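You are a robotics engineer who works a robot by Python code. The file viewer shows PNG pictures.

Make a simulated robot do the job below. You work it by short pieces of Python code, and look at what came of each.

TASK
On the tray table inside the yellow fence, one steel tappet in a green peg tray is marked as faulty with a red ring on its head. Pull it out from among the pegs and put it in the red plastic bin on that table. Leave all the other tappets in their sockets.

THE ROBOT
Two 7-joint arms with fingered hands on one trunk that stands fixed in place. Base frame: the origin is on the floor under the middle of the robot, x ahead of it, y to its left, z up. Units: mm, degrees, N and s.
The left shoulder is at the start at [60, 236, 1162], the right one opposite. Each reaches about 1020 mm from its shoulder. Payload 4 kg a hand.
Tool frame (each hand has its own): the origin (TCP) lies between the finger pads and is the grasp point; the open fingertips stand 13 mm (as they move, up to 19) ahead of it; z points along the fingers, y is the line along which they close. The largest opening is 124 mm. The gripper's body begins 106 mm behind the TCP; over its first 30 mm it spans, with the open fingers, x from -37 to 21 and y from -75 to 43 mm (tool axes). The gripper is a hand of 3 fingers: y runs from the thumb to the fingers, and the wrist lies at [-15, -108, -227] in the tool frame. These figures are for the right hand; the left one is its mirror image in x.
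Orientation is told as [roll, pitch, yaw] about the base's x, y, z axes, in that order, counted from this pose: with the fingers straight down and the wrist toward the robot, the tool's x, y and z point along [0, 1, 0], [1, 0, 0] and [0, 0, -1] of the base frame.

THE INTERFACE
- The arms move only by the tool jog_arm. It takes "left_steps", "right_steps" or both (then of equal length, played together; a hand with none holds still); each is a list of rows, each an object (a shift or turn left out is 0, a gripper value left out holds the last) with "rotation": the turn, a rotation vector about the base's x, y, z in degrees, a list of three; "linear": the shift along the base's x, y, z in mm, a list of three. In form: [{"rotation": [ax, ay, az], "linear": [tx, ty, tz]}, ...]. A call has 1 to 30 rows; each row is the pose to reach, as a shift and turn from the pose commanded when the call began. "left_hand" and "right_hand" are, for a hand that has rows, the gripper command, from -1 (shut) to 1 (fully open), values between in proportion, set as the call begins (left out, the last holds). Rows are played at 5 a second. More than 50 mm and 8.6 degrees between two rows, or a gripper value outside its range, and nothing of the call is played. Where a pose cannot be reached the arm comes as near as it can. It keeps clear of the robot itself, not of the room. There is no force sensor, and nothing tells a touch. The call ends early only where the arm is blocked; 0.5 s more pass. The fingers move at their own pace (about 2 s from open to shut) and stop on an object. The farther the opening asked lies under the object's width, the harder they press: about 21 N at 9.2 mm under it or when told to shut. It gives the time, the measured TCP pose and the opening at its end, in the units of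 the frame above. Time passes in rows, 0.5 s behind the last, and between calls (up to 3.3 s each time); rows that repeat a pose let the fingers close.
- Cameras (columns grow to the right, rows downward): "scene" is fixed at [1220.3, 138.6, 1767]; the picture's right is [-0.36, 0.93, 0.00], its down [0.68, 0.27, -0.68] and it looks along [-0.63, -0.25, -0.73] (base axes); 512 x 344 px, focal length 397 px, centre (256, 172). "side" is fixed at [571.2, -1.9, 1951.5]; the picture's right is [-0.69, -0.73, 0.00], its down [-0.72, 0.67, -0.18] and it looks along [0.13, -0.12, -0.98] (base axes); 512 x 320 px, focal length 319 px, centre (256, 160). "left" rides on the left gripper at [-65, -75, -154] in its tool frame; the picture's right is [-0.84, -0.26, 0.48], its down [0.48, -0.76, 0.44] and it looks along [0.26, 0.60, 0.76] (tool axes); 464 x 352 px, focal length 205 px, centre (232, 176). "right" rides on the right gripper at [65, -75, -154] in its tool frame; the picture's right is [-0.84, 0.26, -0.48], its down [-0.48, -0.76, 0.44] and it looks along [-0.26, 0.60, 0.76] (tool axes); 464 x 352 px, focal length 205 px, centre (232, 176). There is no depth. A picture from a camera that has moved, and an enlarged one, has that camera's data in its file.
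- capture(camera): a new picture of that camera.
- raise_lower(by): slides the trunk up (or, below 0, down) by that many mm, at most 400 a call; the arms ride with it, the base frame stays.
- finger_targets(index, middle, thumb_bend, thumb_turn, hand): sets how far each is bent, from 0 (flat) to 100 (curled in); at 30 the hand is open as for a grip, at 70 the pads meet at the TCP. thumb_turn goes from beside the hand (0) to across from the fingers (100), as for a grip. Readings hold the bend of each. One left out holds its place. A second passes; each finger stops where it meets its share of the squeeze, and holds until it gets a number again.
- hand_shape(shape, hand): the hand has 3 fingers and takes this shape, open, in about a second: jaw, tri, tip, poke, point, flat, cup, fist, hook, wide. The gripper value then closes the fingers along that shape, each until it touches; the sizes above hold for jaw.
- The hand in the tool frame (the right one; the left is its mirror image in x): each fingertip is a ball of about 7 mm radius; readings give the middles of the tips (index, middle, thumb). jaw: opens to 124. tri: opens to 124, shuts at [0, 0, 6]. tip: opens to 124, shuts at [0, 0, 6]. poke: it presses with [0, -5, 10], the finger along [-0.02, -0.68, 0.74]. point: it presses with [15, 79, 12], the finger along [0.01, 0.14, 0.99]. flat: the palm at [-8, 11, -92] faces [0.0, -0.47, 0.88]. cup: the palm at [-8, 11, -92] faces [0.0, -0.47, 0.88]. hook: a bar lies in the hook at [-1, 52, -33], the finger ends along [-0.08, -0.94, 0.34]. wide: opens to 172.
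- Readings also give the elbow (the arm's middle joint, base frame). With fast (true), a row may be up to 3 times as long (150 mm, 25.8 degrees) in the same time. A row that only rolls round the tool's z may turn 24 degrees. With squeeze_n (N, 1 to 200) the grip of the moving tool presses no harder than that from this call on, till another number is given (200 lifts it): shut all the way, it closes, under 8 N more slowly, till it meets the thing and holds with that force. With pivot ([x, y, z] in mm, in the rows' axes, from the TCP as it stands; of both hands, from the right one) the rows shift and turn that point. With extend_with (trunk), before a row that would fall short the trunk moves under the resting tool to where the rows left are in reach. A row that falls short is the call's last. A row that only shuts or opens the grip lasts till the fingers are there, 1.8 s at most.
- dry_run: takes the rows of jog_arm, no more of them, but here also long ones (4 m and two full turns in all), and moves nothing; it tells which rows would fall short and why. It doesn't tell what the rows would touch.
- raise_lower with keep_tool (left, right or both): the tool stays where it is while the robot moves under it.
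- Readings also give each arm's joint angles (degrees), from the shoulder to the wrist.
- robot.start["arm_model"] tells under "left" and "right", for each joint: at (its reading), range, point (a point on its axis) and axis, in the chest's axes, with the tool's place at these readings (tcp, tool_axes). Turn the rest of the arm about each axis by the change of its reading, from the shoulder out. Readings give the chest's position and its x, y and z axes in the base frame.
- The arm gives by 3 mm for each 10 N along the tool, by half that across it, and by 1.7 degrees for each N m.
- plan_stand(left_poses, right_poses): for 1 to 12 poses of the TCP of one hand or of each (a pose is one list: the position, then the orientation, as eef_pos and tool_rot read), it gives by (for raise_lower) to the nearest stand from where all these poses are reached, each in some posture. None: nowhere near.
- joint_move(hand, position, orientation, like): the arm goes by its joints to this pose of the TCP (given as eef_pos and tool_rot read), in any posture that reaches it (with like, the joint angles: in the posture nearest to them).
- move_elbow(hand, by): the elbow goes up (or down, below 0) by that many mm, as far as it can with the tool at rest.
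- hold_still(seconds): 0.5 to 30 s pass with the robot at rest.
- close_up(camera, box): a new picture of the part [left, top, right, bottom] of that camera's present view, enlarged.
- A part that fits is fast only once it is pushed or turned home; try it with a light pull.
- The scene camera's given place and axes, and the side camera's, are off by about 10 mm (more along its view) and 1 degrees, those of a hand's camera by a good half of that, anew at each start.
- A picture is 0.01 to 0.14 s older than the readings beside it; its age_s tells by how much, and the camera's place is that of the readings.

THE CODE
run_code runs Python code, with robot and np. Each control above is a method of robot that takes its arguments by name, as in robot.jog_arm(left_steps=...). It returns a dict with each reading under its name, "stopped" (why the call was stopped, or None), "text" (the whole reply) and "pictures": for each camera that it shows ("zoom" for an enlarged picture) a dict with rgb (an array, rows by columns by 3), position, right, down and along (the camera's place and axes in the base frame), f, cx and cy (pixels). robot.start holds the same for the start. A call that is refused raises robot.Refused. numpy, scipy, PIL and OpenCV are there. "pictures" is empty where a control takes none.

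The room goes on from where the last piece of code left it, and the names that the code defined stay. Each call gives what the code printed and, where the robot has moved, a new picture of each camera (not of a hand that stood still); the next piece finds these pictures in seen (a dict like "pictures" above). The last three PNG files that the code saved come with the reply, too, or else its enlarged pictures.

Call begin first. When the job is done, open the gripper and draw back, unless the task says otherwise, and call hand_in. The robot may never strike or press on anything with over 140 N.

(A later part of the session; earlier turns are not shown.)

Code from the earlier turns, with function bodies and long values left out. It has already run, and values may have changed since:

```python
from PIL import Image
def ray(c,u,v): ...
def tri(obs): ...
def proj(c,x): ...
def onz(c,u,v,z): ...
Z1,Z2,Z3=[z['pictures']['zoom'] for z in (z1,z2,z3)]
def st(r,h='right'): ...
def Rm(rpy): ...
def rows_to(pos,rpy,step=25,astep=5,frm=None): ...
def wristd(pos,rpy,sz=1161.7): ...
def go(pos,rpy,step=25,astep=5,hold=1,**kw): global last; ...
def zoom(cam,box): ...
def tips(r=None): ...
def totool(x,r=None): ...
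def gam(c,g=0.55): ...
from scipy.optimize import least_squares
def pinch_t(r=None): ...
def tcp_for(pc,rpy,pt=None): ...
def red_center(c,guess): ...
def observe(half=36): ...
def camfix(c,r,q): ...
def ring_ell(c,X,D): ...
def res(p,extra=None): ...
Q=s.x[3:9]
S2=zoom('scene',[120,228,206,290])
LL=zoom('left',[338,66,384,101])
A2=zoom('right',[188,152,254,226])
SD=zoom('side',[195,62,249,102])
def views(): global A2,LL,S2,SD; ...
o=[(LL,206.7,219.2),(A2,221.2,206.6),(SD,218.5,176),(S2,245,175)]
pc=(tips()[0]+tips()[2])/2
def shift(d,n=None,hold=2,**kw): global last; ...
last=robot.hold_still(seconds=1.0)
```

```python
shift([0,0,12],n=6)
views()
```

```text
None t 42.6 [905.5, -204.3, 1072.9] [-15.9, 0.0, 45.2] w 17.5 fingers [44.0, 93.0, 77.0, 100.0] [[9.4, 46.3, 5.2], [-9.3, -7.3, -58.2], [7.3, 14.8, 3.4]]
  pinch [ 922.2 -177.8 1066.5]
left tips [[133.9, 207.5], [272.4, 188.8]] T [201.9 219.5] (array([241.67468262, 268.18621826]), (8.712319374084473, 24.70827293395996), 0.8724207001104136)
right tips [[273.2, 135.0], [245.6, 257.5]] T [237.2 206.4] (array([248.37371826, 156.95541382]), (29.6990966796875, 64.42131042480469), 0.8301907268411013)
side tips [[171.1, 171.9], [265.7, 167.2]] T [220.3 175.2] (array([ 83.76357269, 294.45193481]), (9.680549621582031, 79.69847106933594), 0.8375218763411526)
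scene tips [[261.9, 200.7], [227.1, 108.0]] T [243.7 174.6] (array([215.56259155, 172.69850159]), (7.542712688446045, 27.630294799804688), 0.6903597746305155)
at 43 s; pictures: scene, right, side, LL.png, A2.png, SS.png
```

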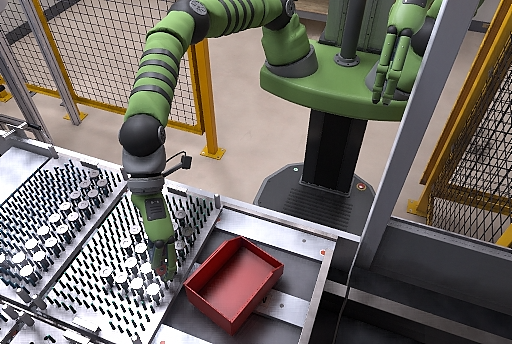

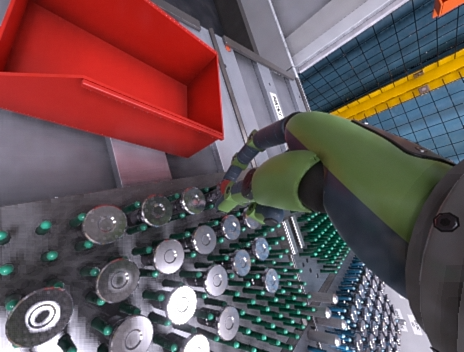

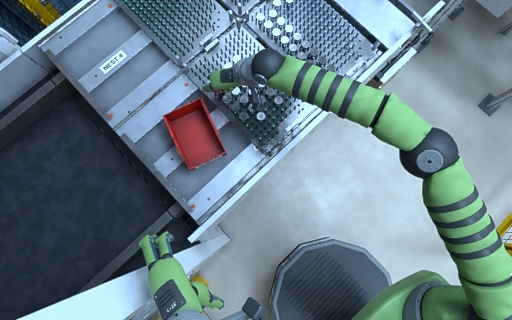

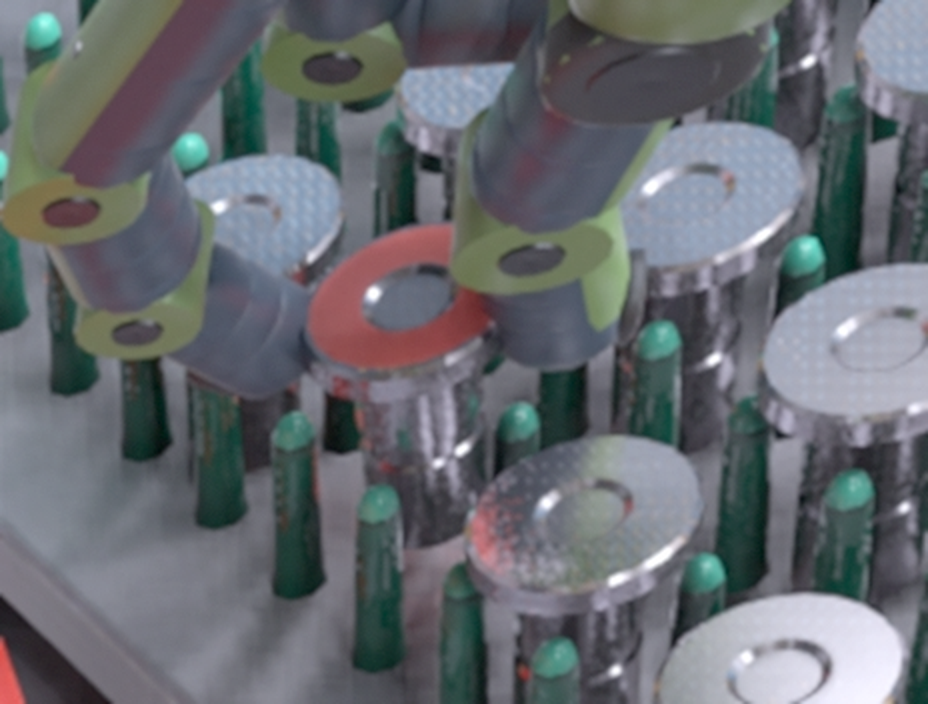

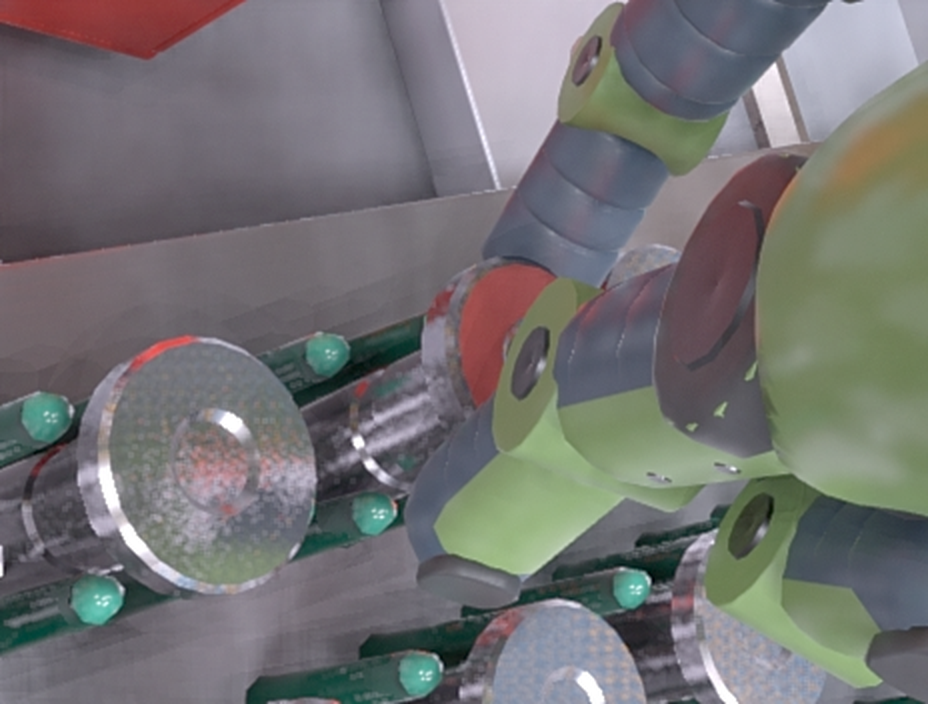

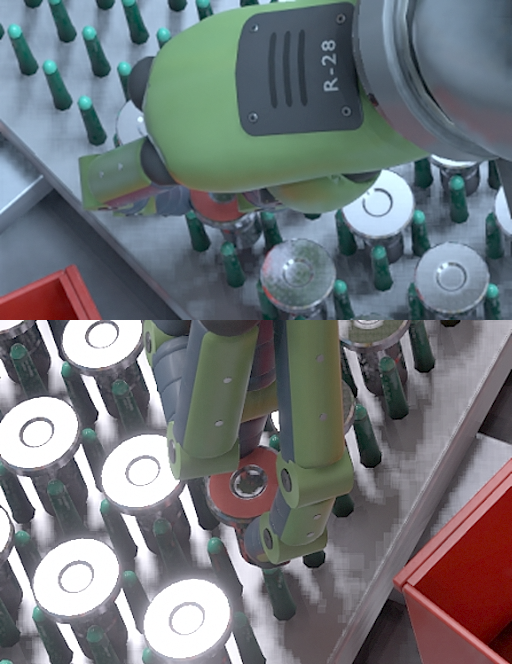

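```python
shift([1,1,20],n=8)
def gs(c,n,g=0.7,k=2):
    im=Image.fromarray(gam(c,g));im.resize((im.width*k,im.height*k),Image.LANCZOS).save(n+'.png')
a=zoom('left',[332,60,392,105]);b=zoom('right',[175,150,270,230])
Image.fromarray(np.hstack([gam(a,.7),gam(b,.7)])).save('m.png')
```

```text
None t 44.7 [904.0, -202.1, 1093.6] [-15.9, 0.1, 45.1] w 17.5 fingers [44.0, 93.0, 77.0, 100.0] [[9.4, 46.3, 5.2], [-9.3, -7.3, -58.2], [7.3, 14.8, 3.4]]
  pinch [ 920.7 -175.6 1087.1]
at 45 s; pictures: scene, right, side, m.png
```

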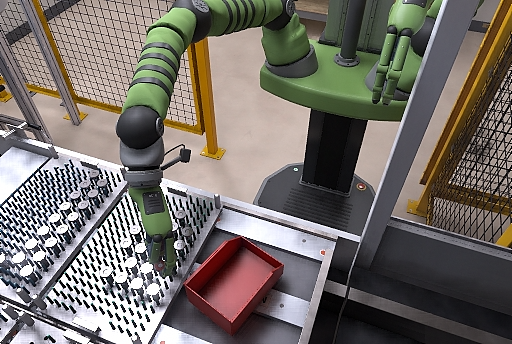

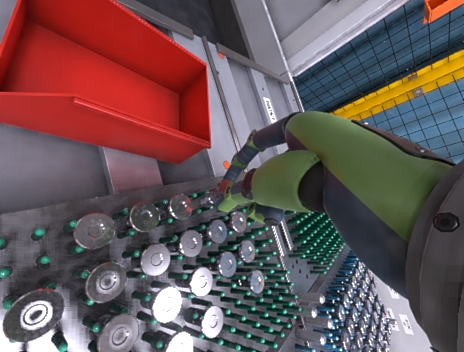

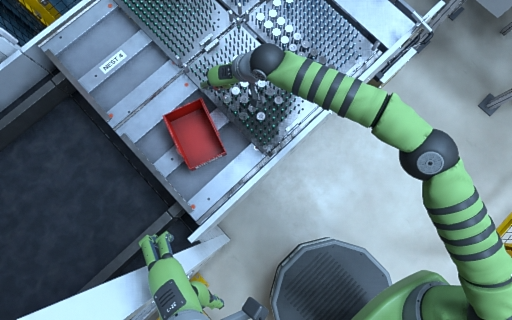

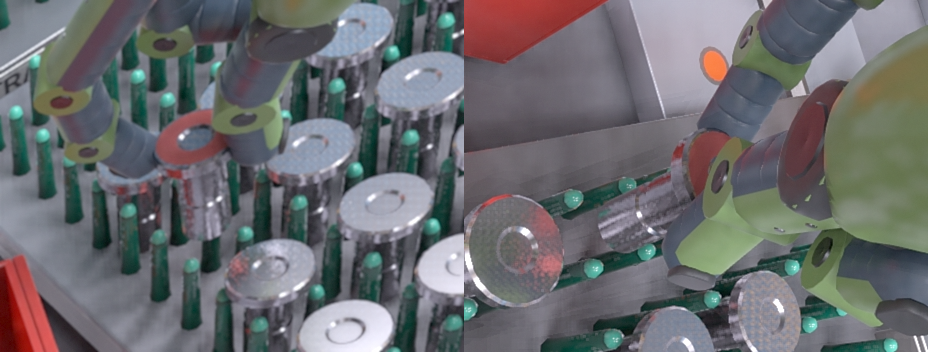

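```python
shift([-2,2,28],n=8)
a=zoom('left',[332,55,392,100]);b=zoom('right',[175,150,270,230])
Image.fromarray(np.hstack([gam(a,.7),gam(b,.7)])).save('m.png')
BS=zoom('scene',[160,230,310,340]);BD=zoom('side',[135,92,265,176]);BR=camfix(zoom('right',[0,0,232,176]),last,Q);BL=zoom('left',[270,88,380,175])
Image.fromarray(np.vstack([gam(BS,.6),gam(BD,.6)])).save('b1.png')
Image.fromarray(np.vstack([gam(BR,.7),gam(BL,.7)])).save('b2.png')
```

```text
None t 46.8 [903.4, -201.5, 1121.2] [-15.9, 0.1, 45.1] w 17.5 fingers [44.0, 93.0, 77.0, 100.0] [[9.4, 46.3, 5.2], [-9.3, -7.3, -58.2], [7.3, 14.8, 3.4]]
  pinch [ 920.1 -175.  1114.7]
at 47 s; pictures: scene, right, side, m.png, b1.png, b2.png
```

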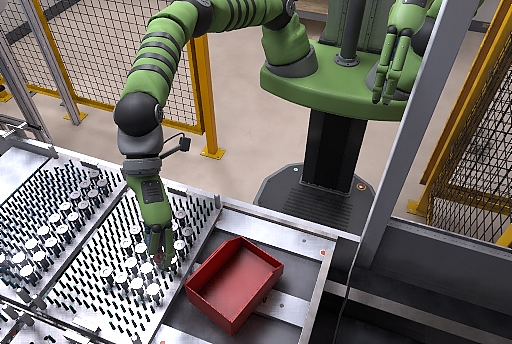

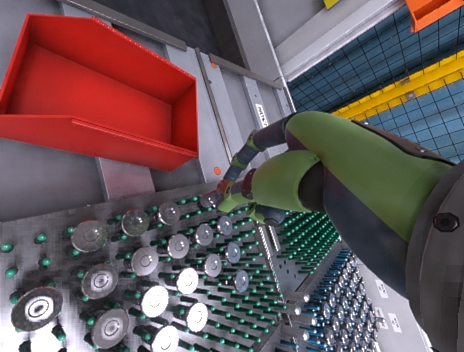

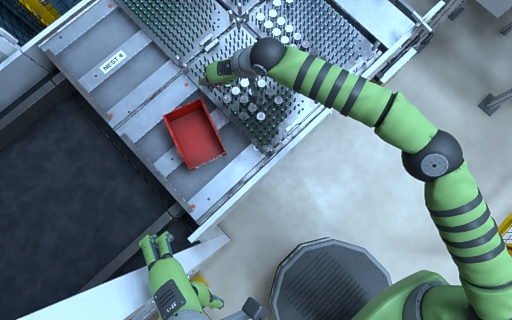

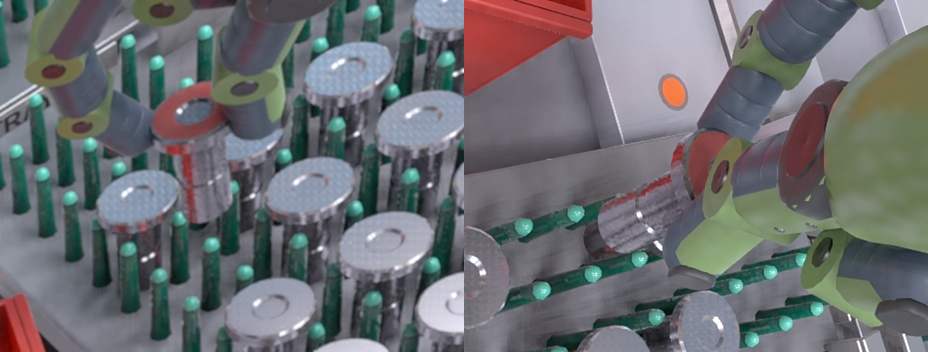

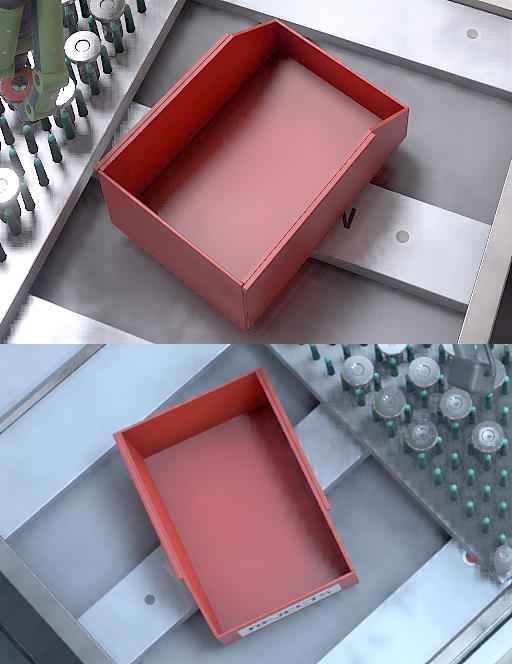

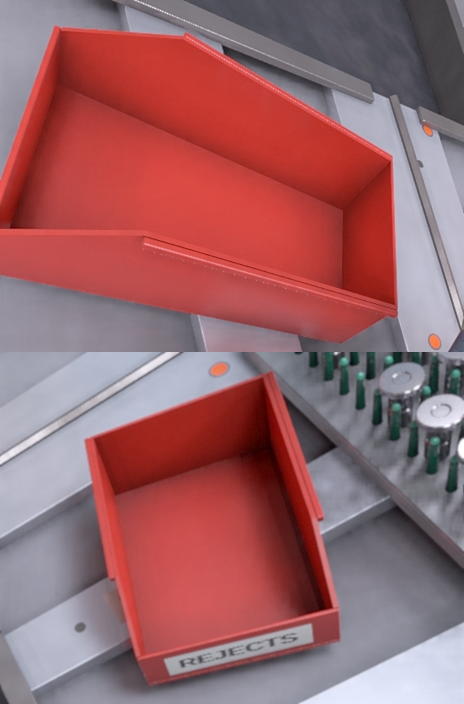

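```python
def off(c,du,dv,f0):
    d=dict(c);k=c['f']/f0;d['cx']=c['cx']+du*k;d['cy']=c['cy']+dv*k;return d
bs=off(BS,1.0,2.1,397.2);bd=off(BD,.5,2.7,319);bl=off(BL,0,-3.9,205.2)
C={'FR':[(bs,98,170),(bd,262,24),(BR,395,311),(bl,271,22)],
'FL':[(bs,245,288),(bd,117,91),(BR,391,158),(bl,88,88)],
'NL':[(bs,408,109),(bd,221,297),(BR,56,28),(bl,139,305)],
'NR':[(bs,275,20),(bd,355,229),(bl,337,257)],
'fFL':[(bd,143,113),(BR,343,209),(bl,116,141)],
'fFR':[(bd,268,59),(bl,271,95)]}
X={k:tri(v) for k,v in C.items()}
for k in X: print(k,X[k])
bc=np.mean([X[k][0] for k in('FR','FL','NL','NR')],0);print(bc)
# floor corner under the near-right and near-left top corners
for c,k,uv in ((bs,'NR',(277,50)),(BR,'NL',(60,85)),(BR,'FL',(343,209))):
    p=X[k][0];q=least_squares(lambda h:proj(c,[p[0],p[1],h[0]])-uv,[1000]);print(k,q.x,q.fun)
# tappet length
a_=off(a,0,-3.9,205.2);b_=camfix(b,last,Q)
print('head',tri([(a_,193,110),(b_,712-464,168)]),'foot',tri([(a_,208,211),(b_,617-464,227)]))
```

```text
FR (array([ 934.2, -121.7, 1071.6]), [0.7, 2.1, 1.0, 0.6])
FL (array([ 969.9,   -6.9, 1072.1]), [1.6, 2.0, 1.6, 4.4])
NL (array([ 807.8,   40.5, 1037.6]), [4.3, 2.8, 2.4, 5.6])
NR (array([ 774.3,  -70.3, 1035.8]), [3.2, 0.6, 3.5])
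fFL (array([ 971.1,   -9.8, 1004.3]), [2.7, 0.3, 2.5])
fFR (array([ 939.3, -117. ,  995.8]), [0.8, 0.8])
[ 871.55   -39.6   1054.275]
NR [1000.57400404] [ 3.30110936 -0.15796377]
NL [998.41823573] [-14.46524665  -0.76166246]
FL [1003.51179481] [-2.64167081 -2.58505004]
head (array([ 914. , -171.8, 1124.4]), [2.1, 2.1]) foot (array([ 917.5, -177. , 1080.3]), [0.6, 0.6])
at 47 s; pictures: none, as the robot has not moved
```

```python
shift([-20,5,22],n=6,hold=0)
pc=(tips()[0]+tips()[2])/2
d=np.array([872,-55,1136])-pc
shift(d,n=14,hold=1)
shift([0,0,-45],n=8)
a=zoom('left',[280,60,380,170]);b=zoom('right',[140,120,300,250]);c_=zoom('scene',[160,230,310,340])
Image.fromarray(np.hstack([gam(a,.7),gam(b,.7)])).save('m.png');gs(c_,'S',.6,1)
```

```text
None t 48.7 [882.4, -196.9, 1144.5] [-15.9, 0.1, 45.1] w 17.5 fingers [44.0, 93.0, 77.0, 100.0] [[9.4, 46.3, 5.2], [-9.3, -7.3, -58.2], [7.3, 14.8, 3.4]]
  pinch [ 899.1 -170.4 1138. ]
None t 52.0 [856.2, -80.9, 1140.7] [-16.0, 0.1, 45.1] w 17.5 fingers [44.0, 93.0, 77.0, 100.0] [[9.4, 46.3, 5.2], [-9.3, -7.3, -58.2], [7.3, 14.8, 3.4]]
  pinch [ 872.9  -54.4 1134.2]
None t 54.1 [857.0, -81.0, 1097.3] [-15.9, 0.1, 45.1] w 17.5 fingers [44.0, 93.0, 77.0, 100.0] [[9.4, 46.3, 5.2], [-9.3, -7.3, -58.2], [7.3, 14.8, 3.4]]
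  pinch [ 873.7  -54.5 1090.8]
at 54 s; pictures: scene, right, side, m.png, S.png
```

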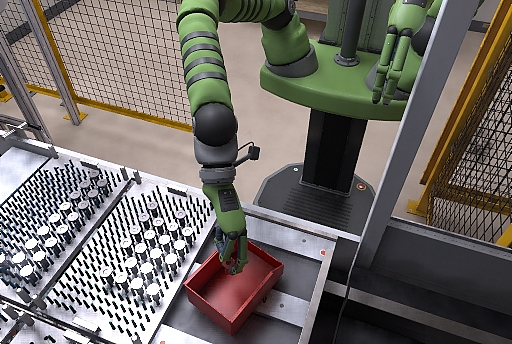

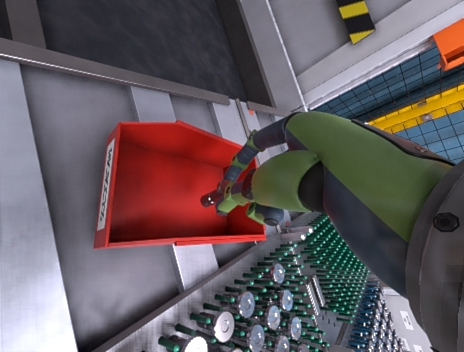

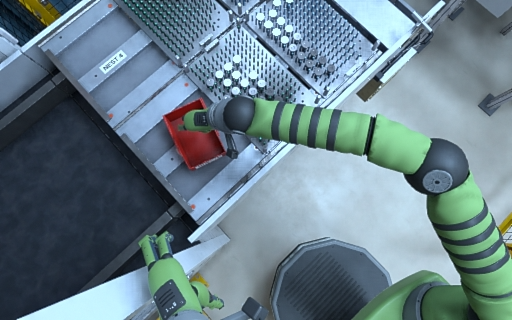

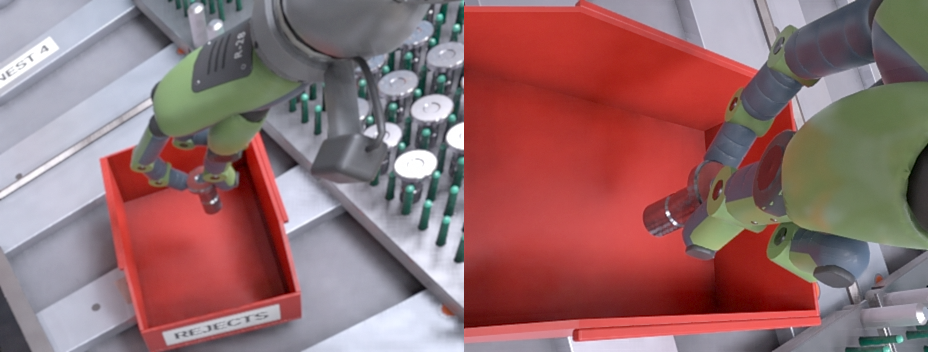

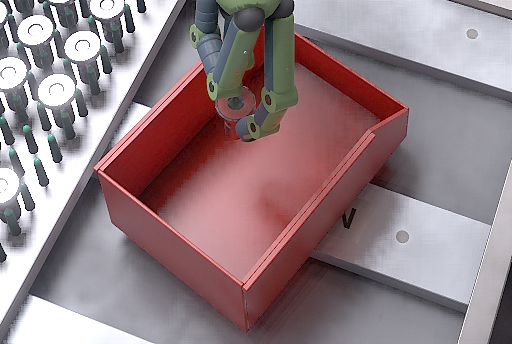

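```python
shift([0,0,-38],n=10)
a=zoom('left',[295,100,350,155]);b=zoom('right',[160,140,280,240]);c_=zoom('scene',[190,245,280,315])
Image.fromarray(np.hstack([gam(a,.7),gam(b,.7)])).save('m.png');gs(c_,'S',.6,2)
```

```text
None t 56.6 [856.8, -80.3, 1058.1] [-16.0, 0.1, 45.1] w 17.5 fingers [44.0, 93.0, 77.0, 100.0] [[9.4, 46.3, 5.2], [-9.3, -7.3, -58.2], [7.3, 14.8, 3.4]]
  pinch [ 873.5  -53.8 1051.6]
at 57 s; pictures: scene, right, side, m.png, S.png
```

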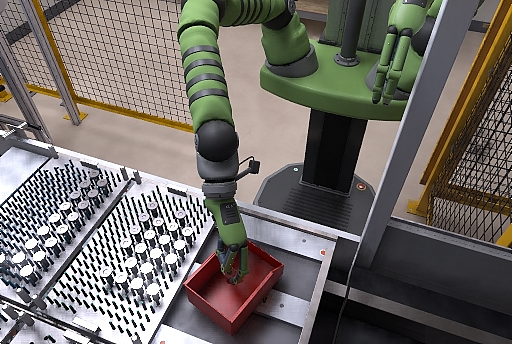

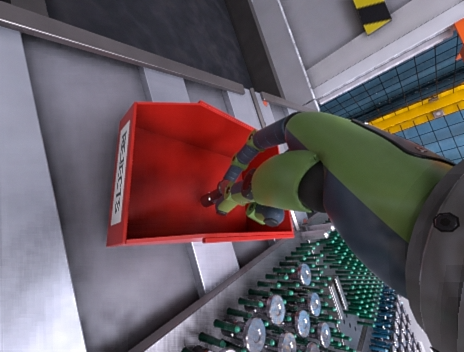

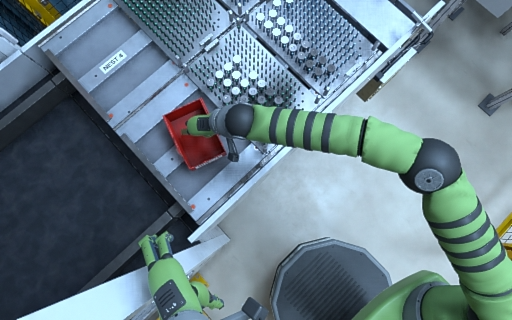

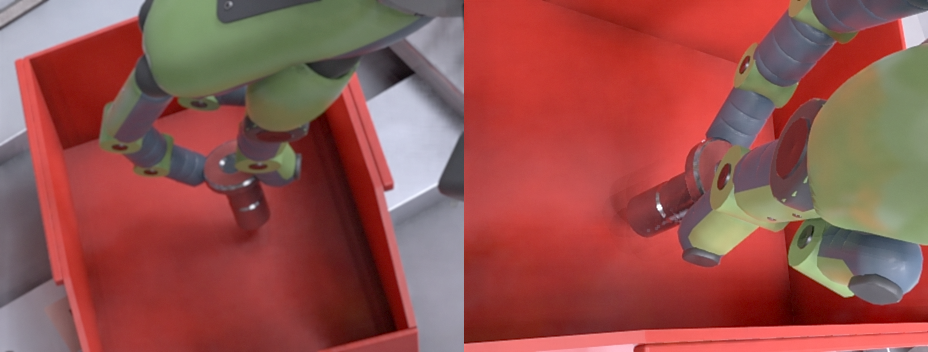

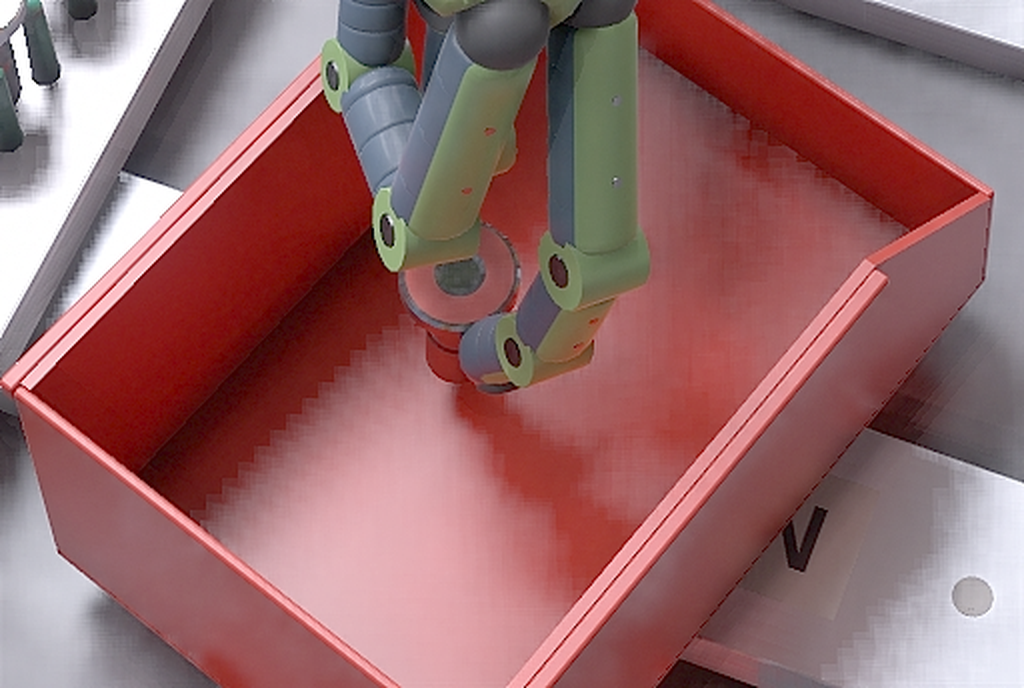

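```python
a=zoom('left',[311,117,339,142]);b=camfix(zoom('right',[192,175,242,215]),last,Q);c_=zoom('scene',[212,262,250,292])
gs(a,'LL',.6);gs(b,'A2',.6);gs(c_,'S',.6)
pc=(tips()[0]+tips()[2])/2
a_=off(a,0,-3.9,205.2);s_=off(c_,1,2.1,397.2)
for c in (a_,b,s_): print([(2*proj(c,pc+[0,0,h])).round() for h in (3,-39)])
```

```text
[array([429., 208.]), array([487., 461.])]
[array([695., 287.]), array([238., 441.])]
[array([498., 261.]), array([521., 493.])]
at 57 s; pictures: LL.png, A2.png, S.png
```

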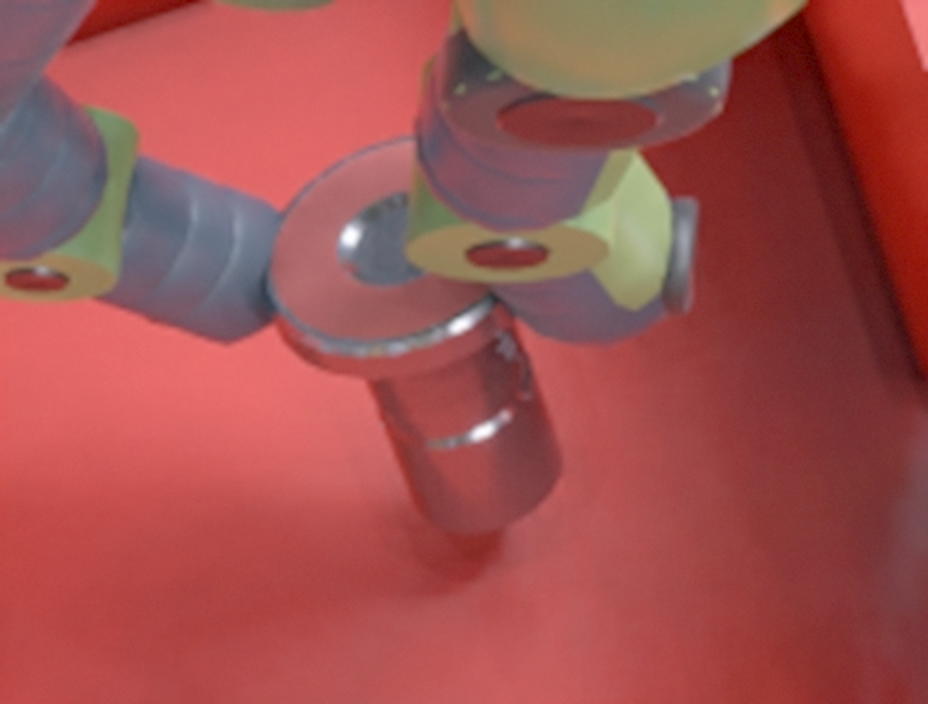

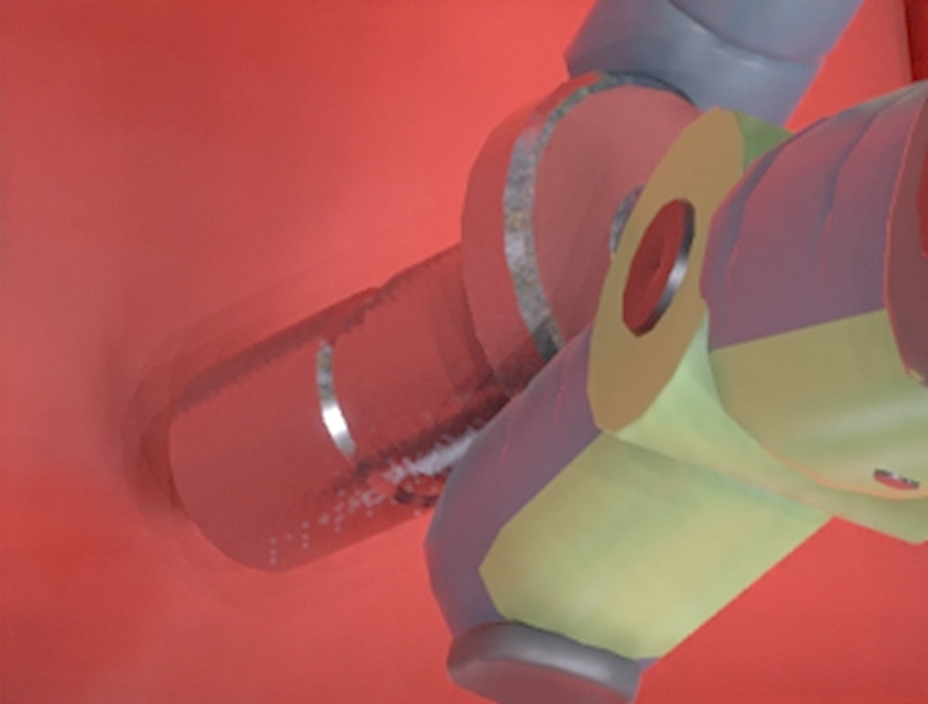

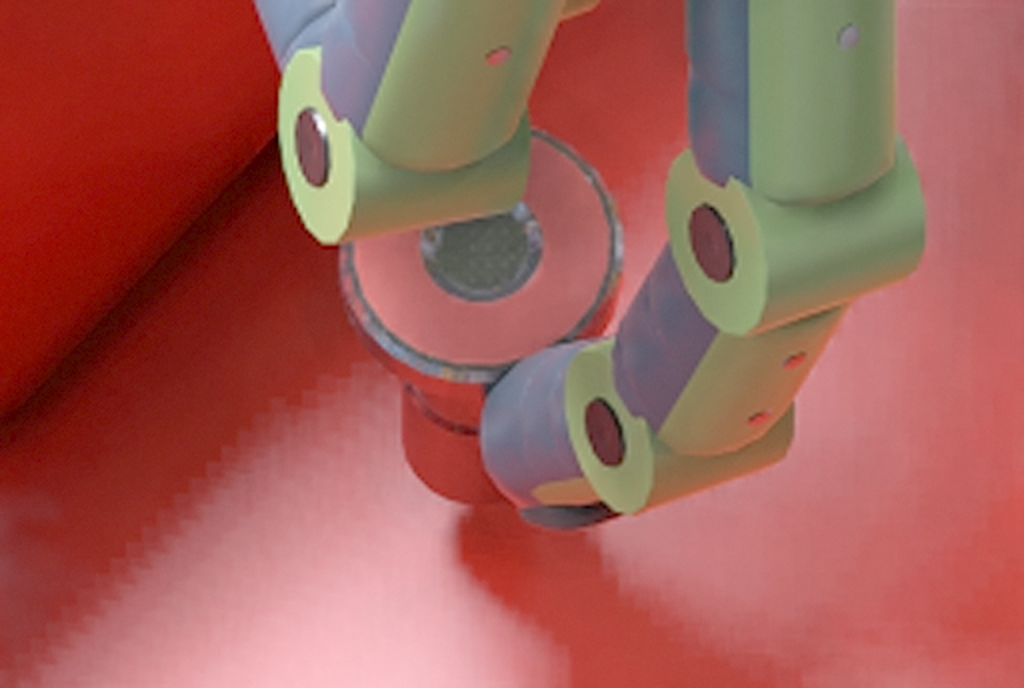

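```python
h,e1=tri([(a_,397/2,238/2),(b,330,119),(s_,241,122.5)]);f,e2=tri([(a_,487/2,235),(b,127.5,226),(s_,241,214)])
print(h,e1,f,e2,f-h)
ax=(f-h)/np.linalg.norm(f-h);rv=np.cross(ax,[0,0,-1]);ang=np.degrees(np.arcsin(np.linalg.norm(rv)));rv=rv/np.linalg.norm(rv)*ang;print(rv,ang)
assert ang<14
piv=(pc-np.array(last['right_eef_pos'])).tolist()
rows=[{'rotation':(rv*i/6).tolist()} for i in range(1,7)];rows+=[rows[-1]]*2
last=robot.jog_arm(right_steps=rows,pivot=piv);st(last);print((tips()[0]+tips()[2])/2)
shift([0,0,-6],n=4)
def binviews():
    a=zoom('left',[308,114,342,146]);b=zoom('right',[187,170,247,220]);c_=zoom('scene',[205,258,257,298])
    gs(a,'LL',.6,1);gs(b,'A2',.6,1);gs(c_,'S',.6,1)
binviews()
```

```text
[ 872.6  -52.1 1054.6] [2.1, 1.5, 3.5] [ 870.9  -55.3 1016.6] [2.9, 0.5, 3.2] [ -1.7  -3.2 -38. ]
[ 4.81036305 -2.55550537  0.        ] 5.447035922314759
None t 58.3 [856.2, -80.1, 1054.6] [-14.5, -4.9, 45.1] w 17.5 fingers [44.0, 93.0, 77.0, 100.0] [[9.4, 46.3, 5.2], [-9.3, -7.3, -58.2], [7.3, 14.8, 3.4]]
[ 873.09900253  -53.21460572 1050.97863456]
None t 59.6 [856.2, -81.4, 1049.8] [-14.5, -4.9, 45.1] w 17.5 fingers [44.0, 93.0, 77.0, 100.0] [[9.4, 46.3, 5.2], [-9.3, -7.3, -58.2], [7.3, 14.8, 3.4]]
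  pinch [ 873.1  -54.5 1046.2]
at 60 s; pictures: scene, right, side, LL.png, A2.png, S.png
```

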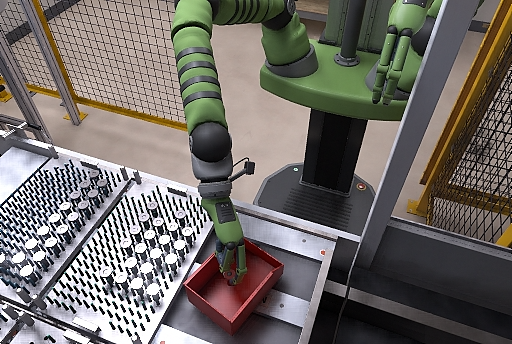

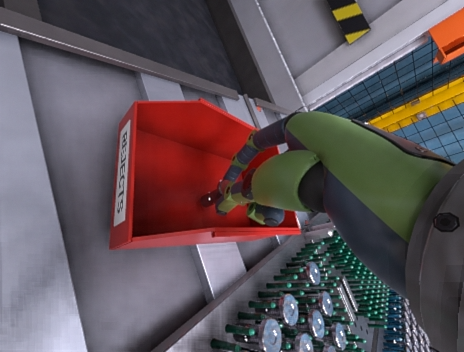

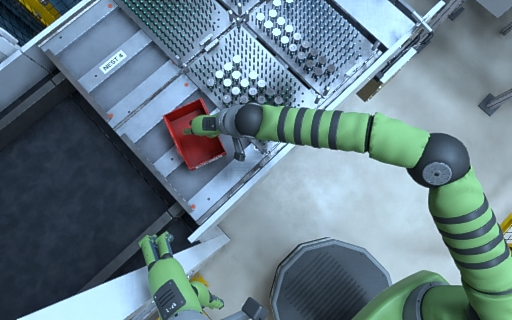

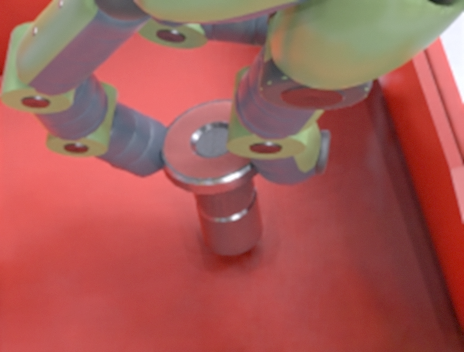

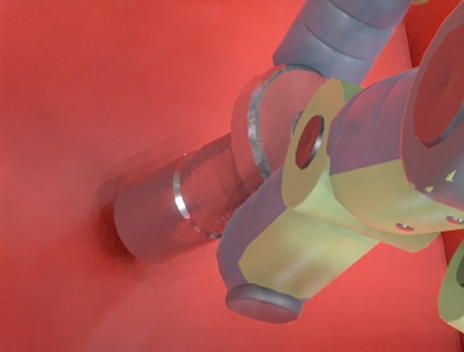

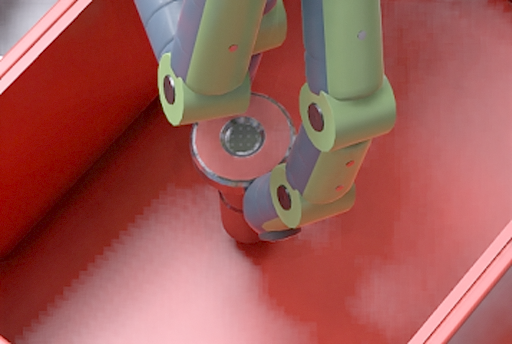

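```python
ims=[]
def snap():
    a=zoom('left',[308,114,342,146]);b=zoom('right',[187,170,247,220]);ims.append(np.vstack([gam(a,.6),gam(b,.6)]))
snap()
shift([0,0,-3],n=3);snap()
shift([0,0,-2.5],n=3);snap()
Image.fromarray(np.hstack(ims)).save('m.png')
```

```text
None t 60.7 [854.6, -81.4, 1047.5] [-14.5, -4.9, 45.1] w 17.5 fingers [44.0, 93.0, 77.0, 100.0] [[9.4, 46.3, 5.2], [-9.3, -7.3, -58.2], [7.3, 14.8, 3.4]]
  pinch [ 871.5  -54.5 1043.9]
None t 61.8 [854.8, -82.1, 1044.9] [-14.5, -4.9, 45.1] w 17.5 fingers [44.0, 93.0, 77.0, 100.0] [[9.4, 46.3, 5.2], [-9.3, -7.3, -58.2], [7.3, 14.8, 3.4]]
  pinch [ 871.7  -55.2 1041.3]
at 62 s; pictures: scene, right, side, m.png
```

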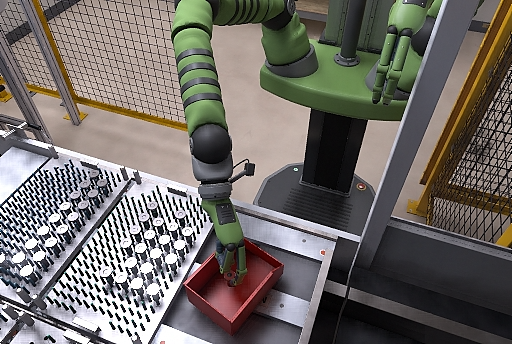

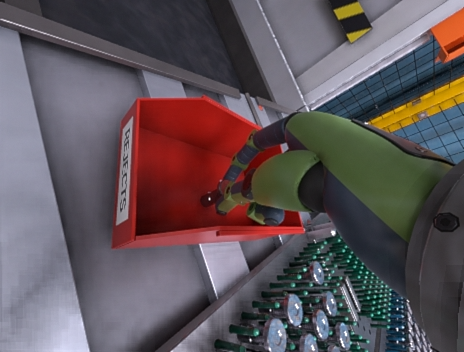

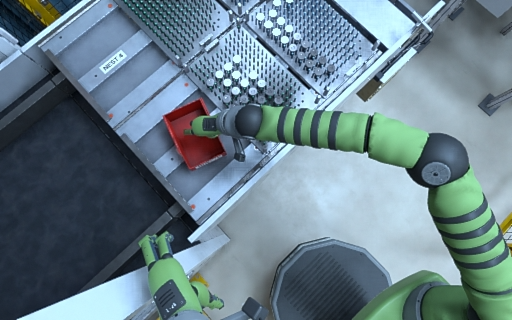

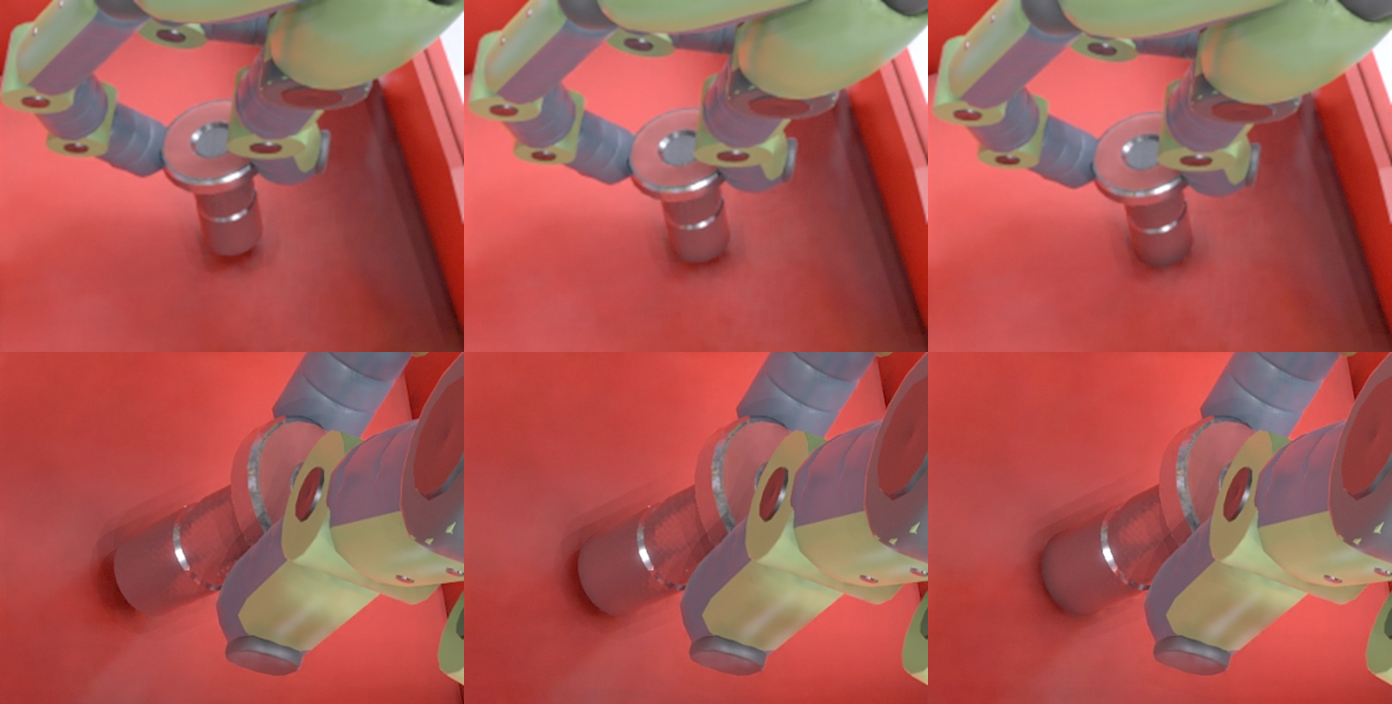

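```python
ims=[]
shift([0,0,-1.2],n=2);snap()
last=robot.finger_targets(index=41,thumb_bend=77.5,hand='right');st(last)
last=robot.hold_still(seconds=0.6);snap()
last=robot.finger_targets(index=38,thumb_bend=75,hand='right');st(last)
last=robot.hold_still(seconds=1);st(last);snap()
Image.fromarray(np.hstack(ims)).save('m.png')
```

```text
None t 62.7 [855.2, -81.8, 1044.4] [-14.5, -4.8, 45.1] w 17.3 fingers [44.0, 93.0, 77.0, 100.0] [[9.4, 46.3, 5.2], [-9.3, -7.3, -58.2], [7.3, 14.8, 3.4]]
  pinch [ 872.1  -54.9 1040.7]
None t 63.7 [855.1, -80.8, 1043.8] [-14.5, -4.8, 45.1] w 28.9 fingers [41.0, 93.0, 76.0, 100.0] [[7.7, 52.6, 5.2], [-9.3, -7.3, -58.2], [6.0, 8.7, 5.8]]
None t 65.2 [855.1, -80.7, 1043.9] [-14.5, -4.8, 45.1] w 36.3 fingers [38.0, 93.0, 74.0, 100.0] [[8.7, 55.8, 4.9], [-9.3, -7.3, -58.2], [4.8, 4.7, 7.6]]
None t 66.2 [855.1, -80.7, 1043.9] [-14.5, -4.8, 45.1] w 36.3 fingers [38.0, 93.0, 74.0, 100.0] [[8.7, 55.8, 4.9], [-9.3, -7.3, -58.2], [4.8, 4.7, 7.6]]
at 66 s; pictures: scene, right, side, m.png
```

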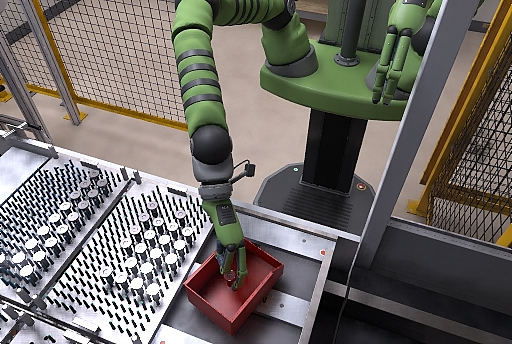

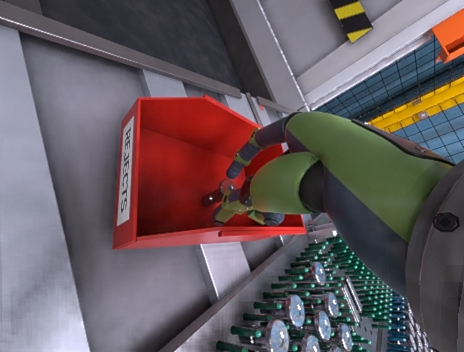

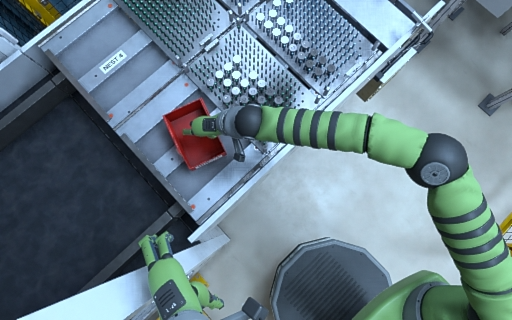

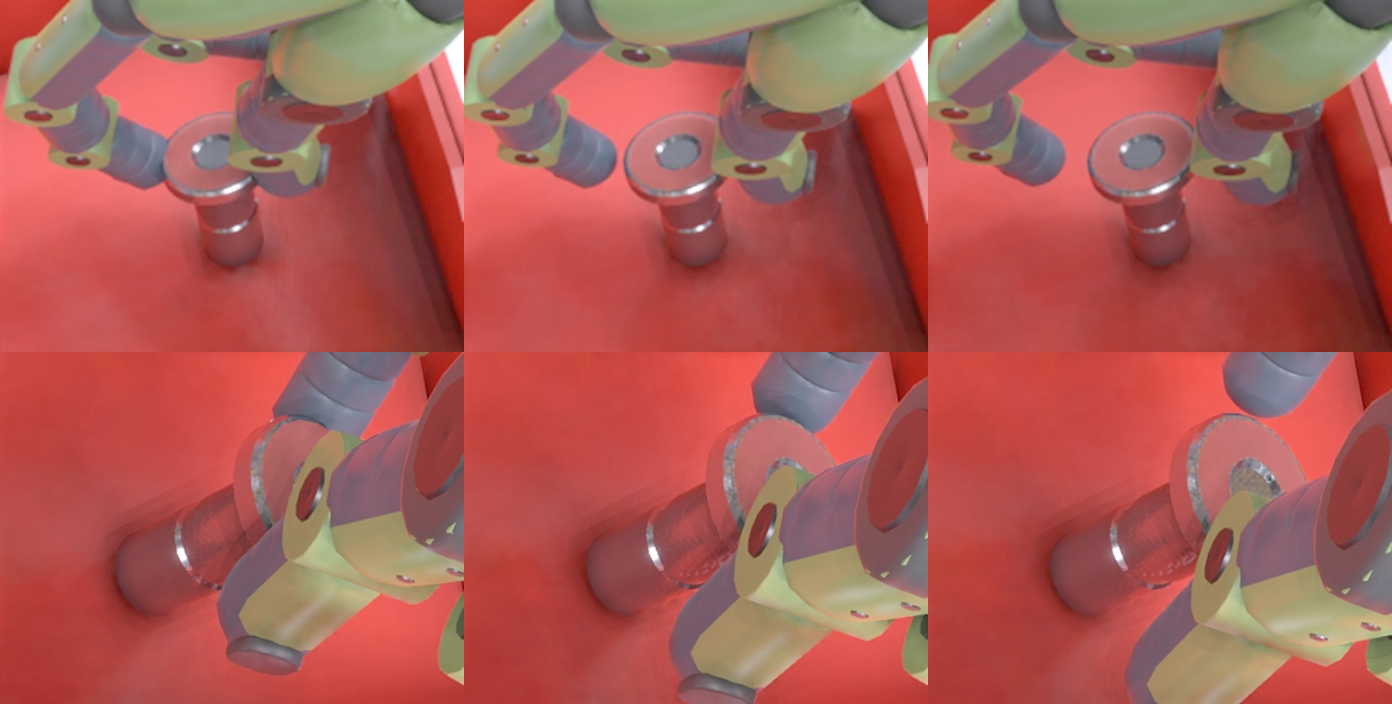

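```python
shift([0,0,25],n=6,hold=0)
shift([-10,0,110],n=8,hold=0)
go([600,-250,1300],[0,0,0],step=25,hold=1)
last=robot.hand_shape(shape='jaw',hand='right')
last=robot.jog_arm(right_steps=[{}]*3,right_hand=1);st(last)
last=robot.hold_still(seconds=2)
e1=zoom('scene',[100,200,230,320]);e2=zoom('side',[180,40,300,140]);e3=zoom('scene',[160,230,310,340]);e4=zoom('left',[280,45,440,170])
Image.fromarray(np.vstack([np.hstack([Z1['rgb'],e1['rgb']]),np.hstack([Z2['rgb'],e2['rgb']])])).save('cmp.png')
gs(e3,'bin',.6,1);gs(e4,'left',.8,2)
```

```text
None t 68.0 [854.9, -80.8, 1067.9] [-14.5, -4.8, 45.1] w 36.3 fingers [38.0, 93.0, 74.0, 100.0] [[8.7, 55.8, 4.9], [-9.3, -7.3, -58.2], [4.8, 4.7, 7.6]]
  pinch [ 873.1  -55.5 1062.7]
None t 70.1 [844.8, -79.8, 1179.0] [-14.5, -4.8, 45.1] w 36.3 fingers [38.0, 93.0, 74.0, 100.0] [[8.7, 55.8, 4.9], [-9.3, -7.3, -58.2], [4.8, 4.7, 7.6]]
  pinch [ 863.   -54.5 1173.8]
None t 73.3 [601.0, -252.1, 1298.7] [-0.2, -0.4, 0.1] w 36.2 fingers [38.0, 93.0, 74.0, 100.0] [[8.7, 55.8, 4.9], [-9.3, -7.3, -58.2], [4.8, 4.7, 7.6]]
   elbow [138.6, -369.0, 1586.3] [10.5, 5.5, 22.1, 105.3, -40.1, 40.4, 28.3]
None t 75.1 [600.8, -251.8, 1299.0] [-0.3, -0.4, 0.1] w 123.8 jaw [30.0, 30.0, 30.0, 98.0] [[7.3, 68.9, 5.2], [-8.4, 69.6, 4.9], [0.0, -68.6, 2.6]]
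at 77 s; pictures: scene, right, side, cmp.png, bin.png, left.png
```

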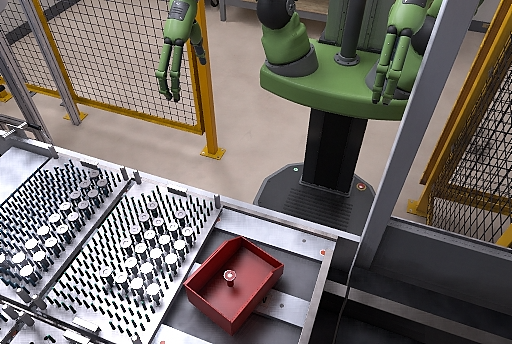

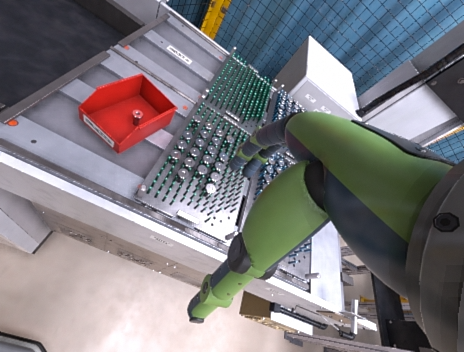

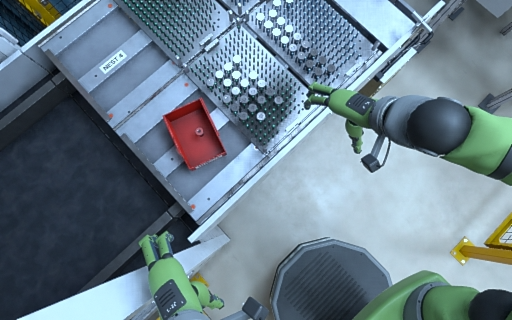

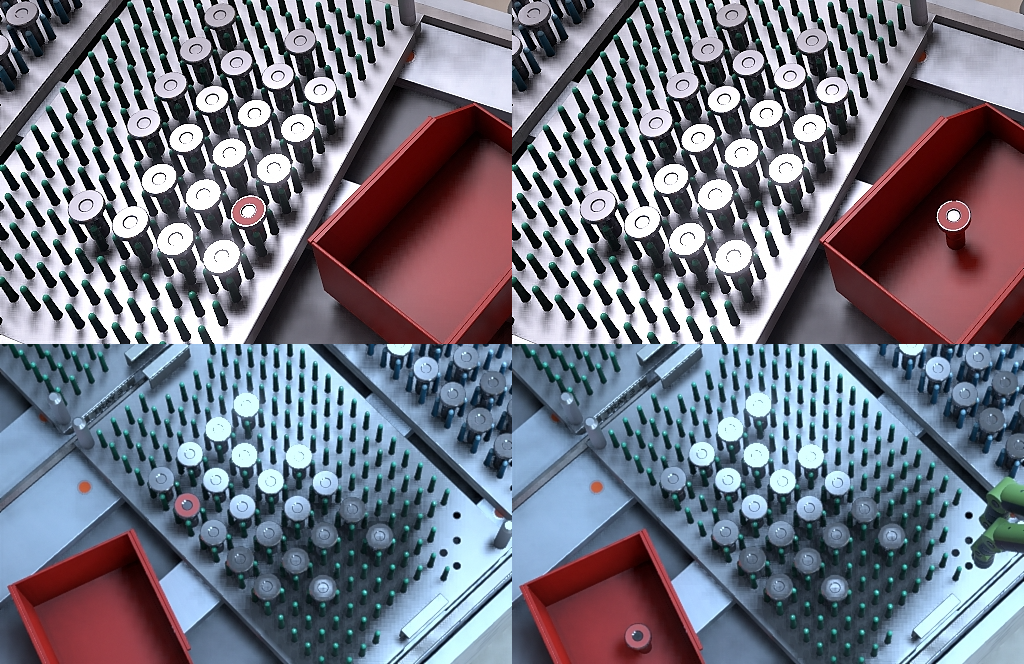

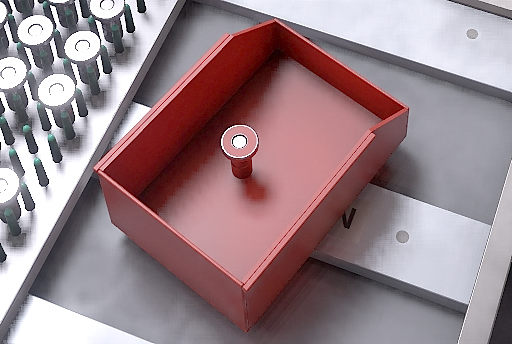

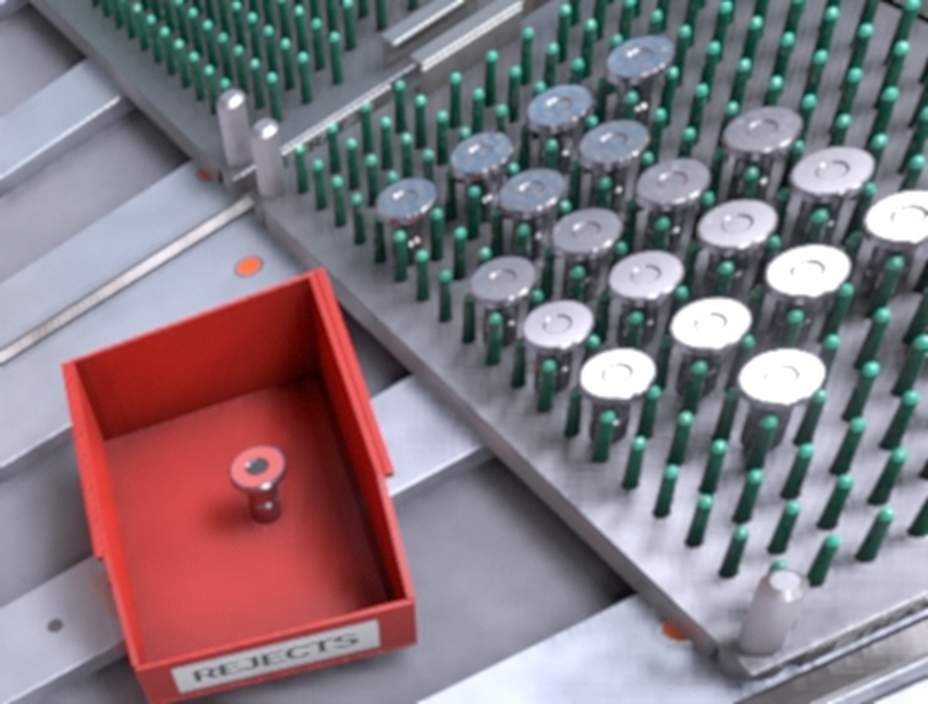

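Request:
hand_in()

```text
Handed in.
```

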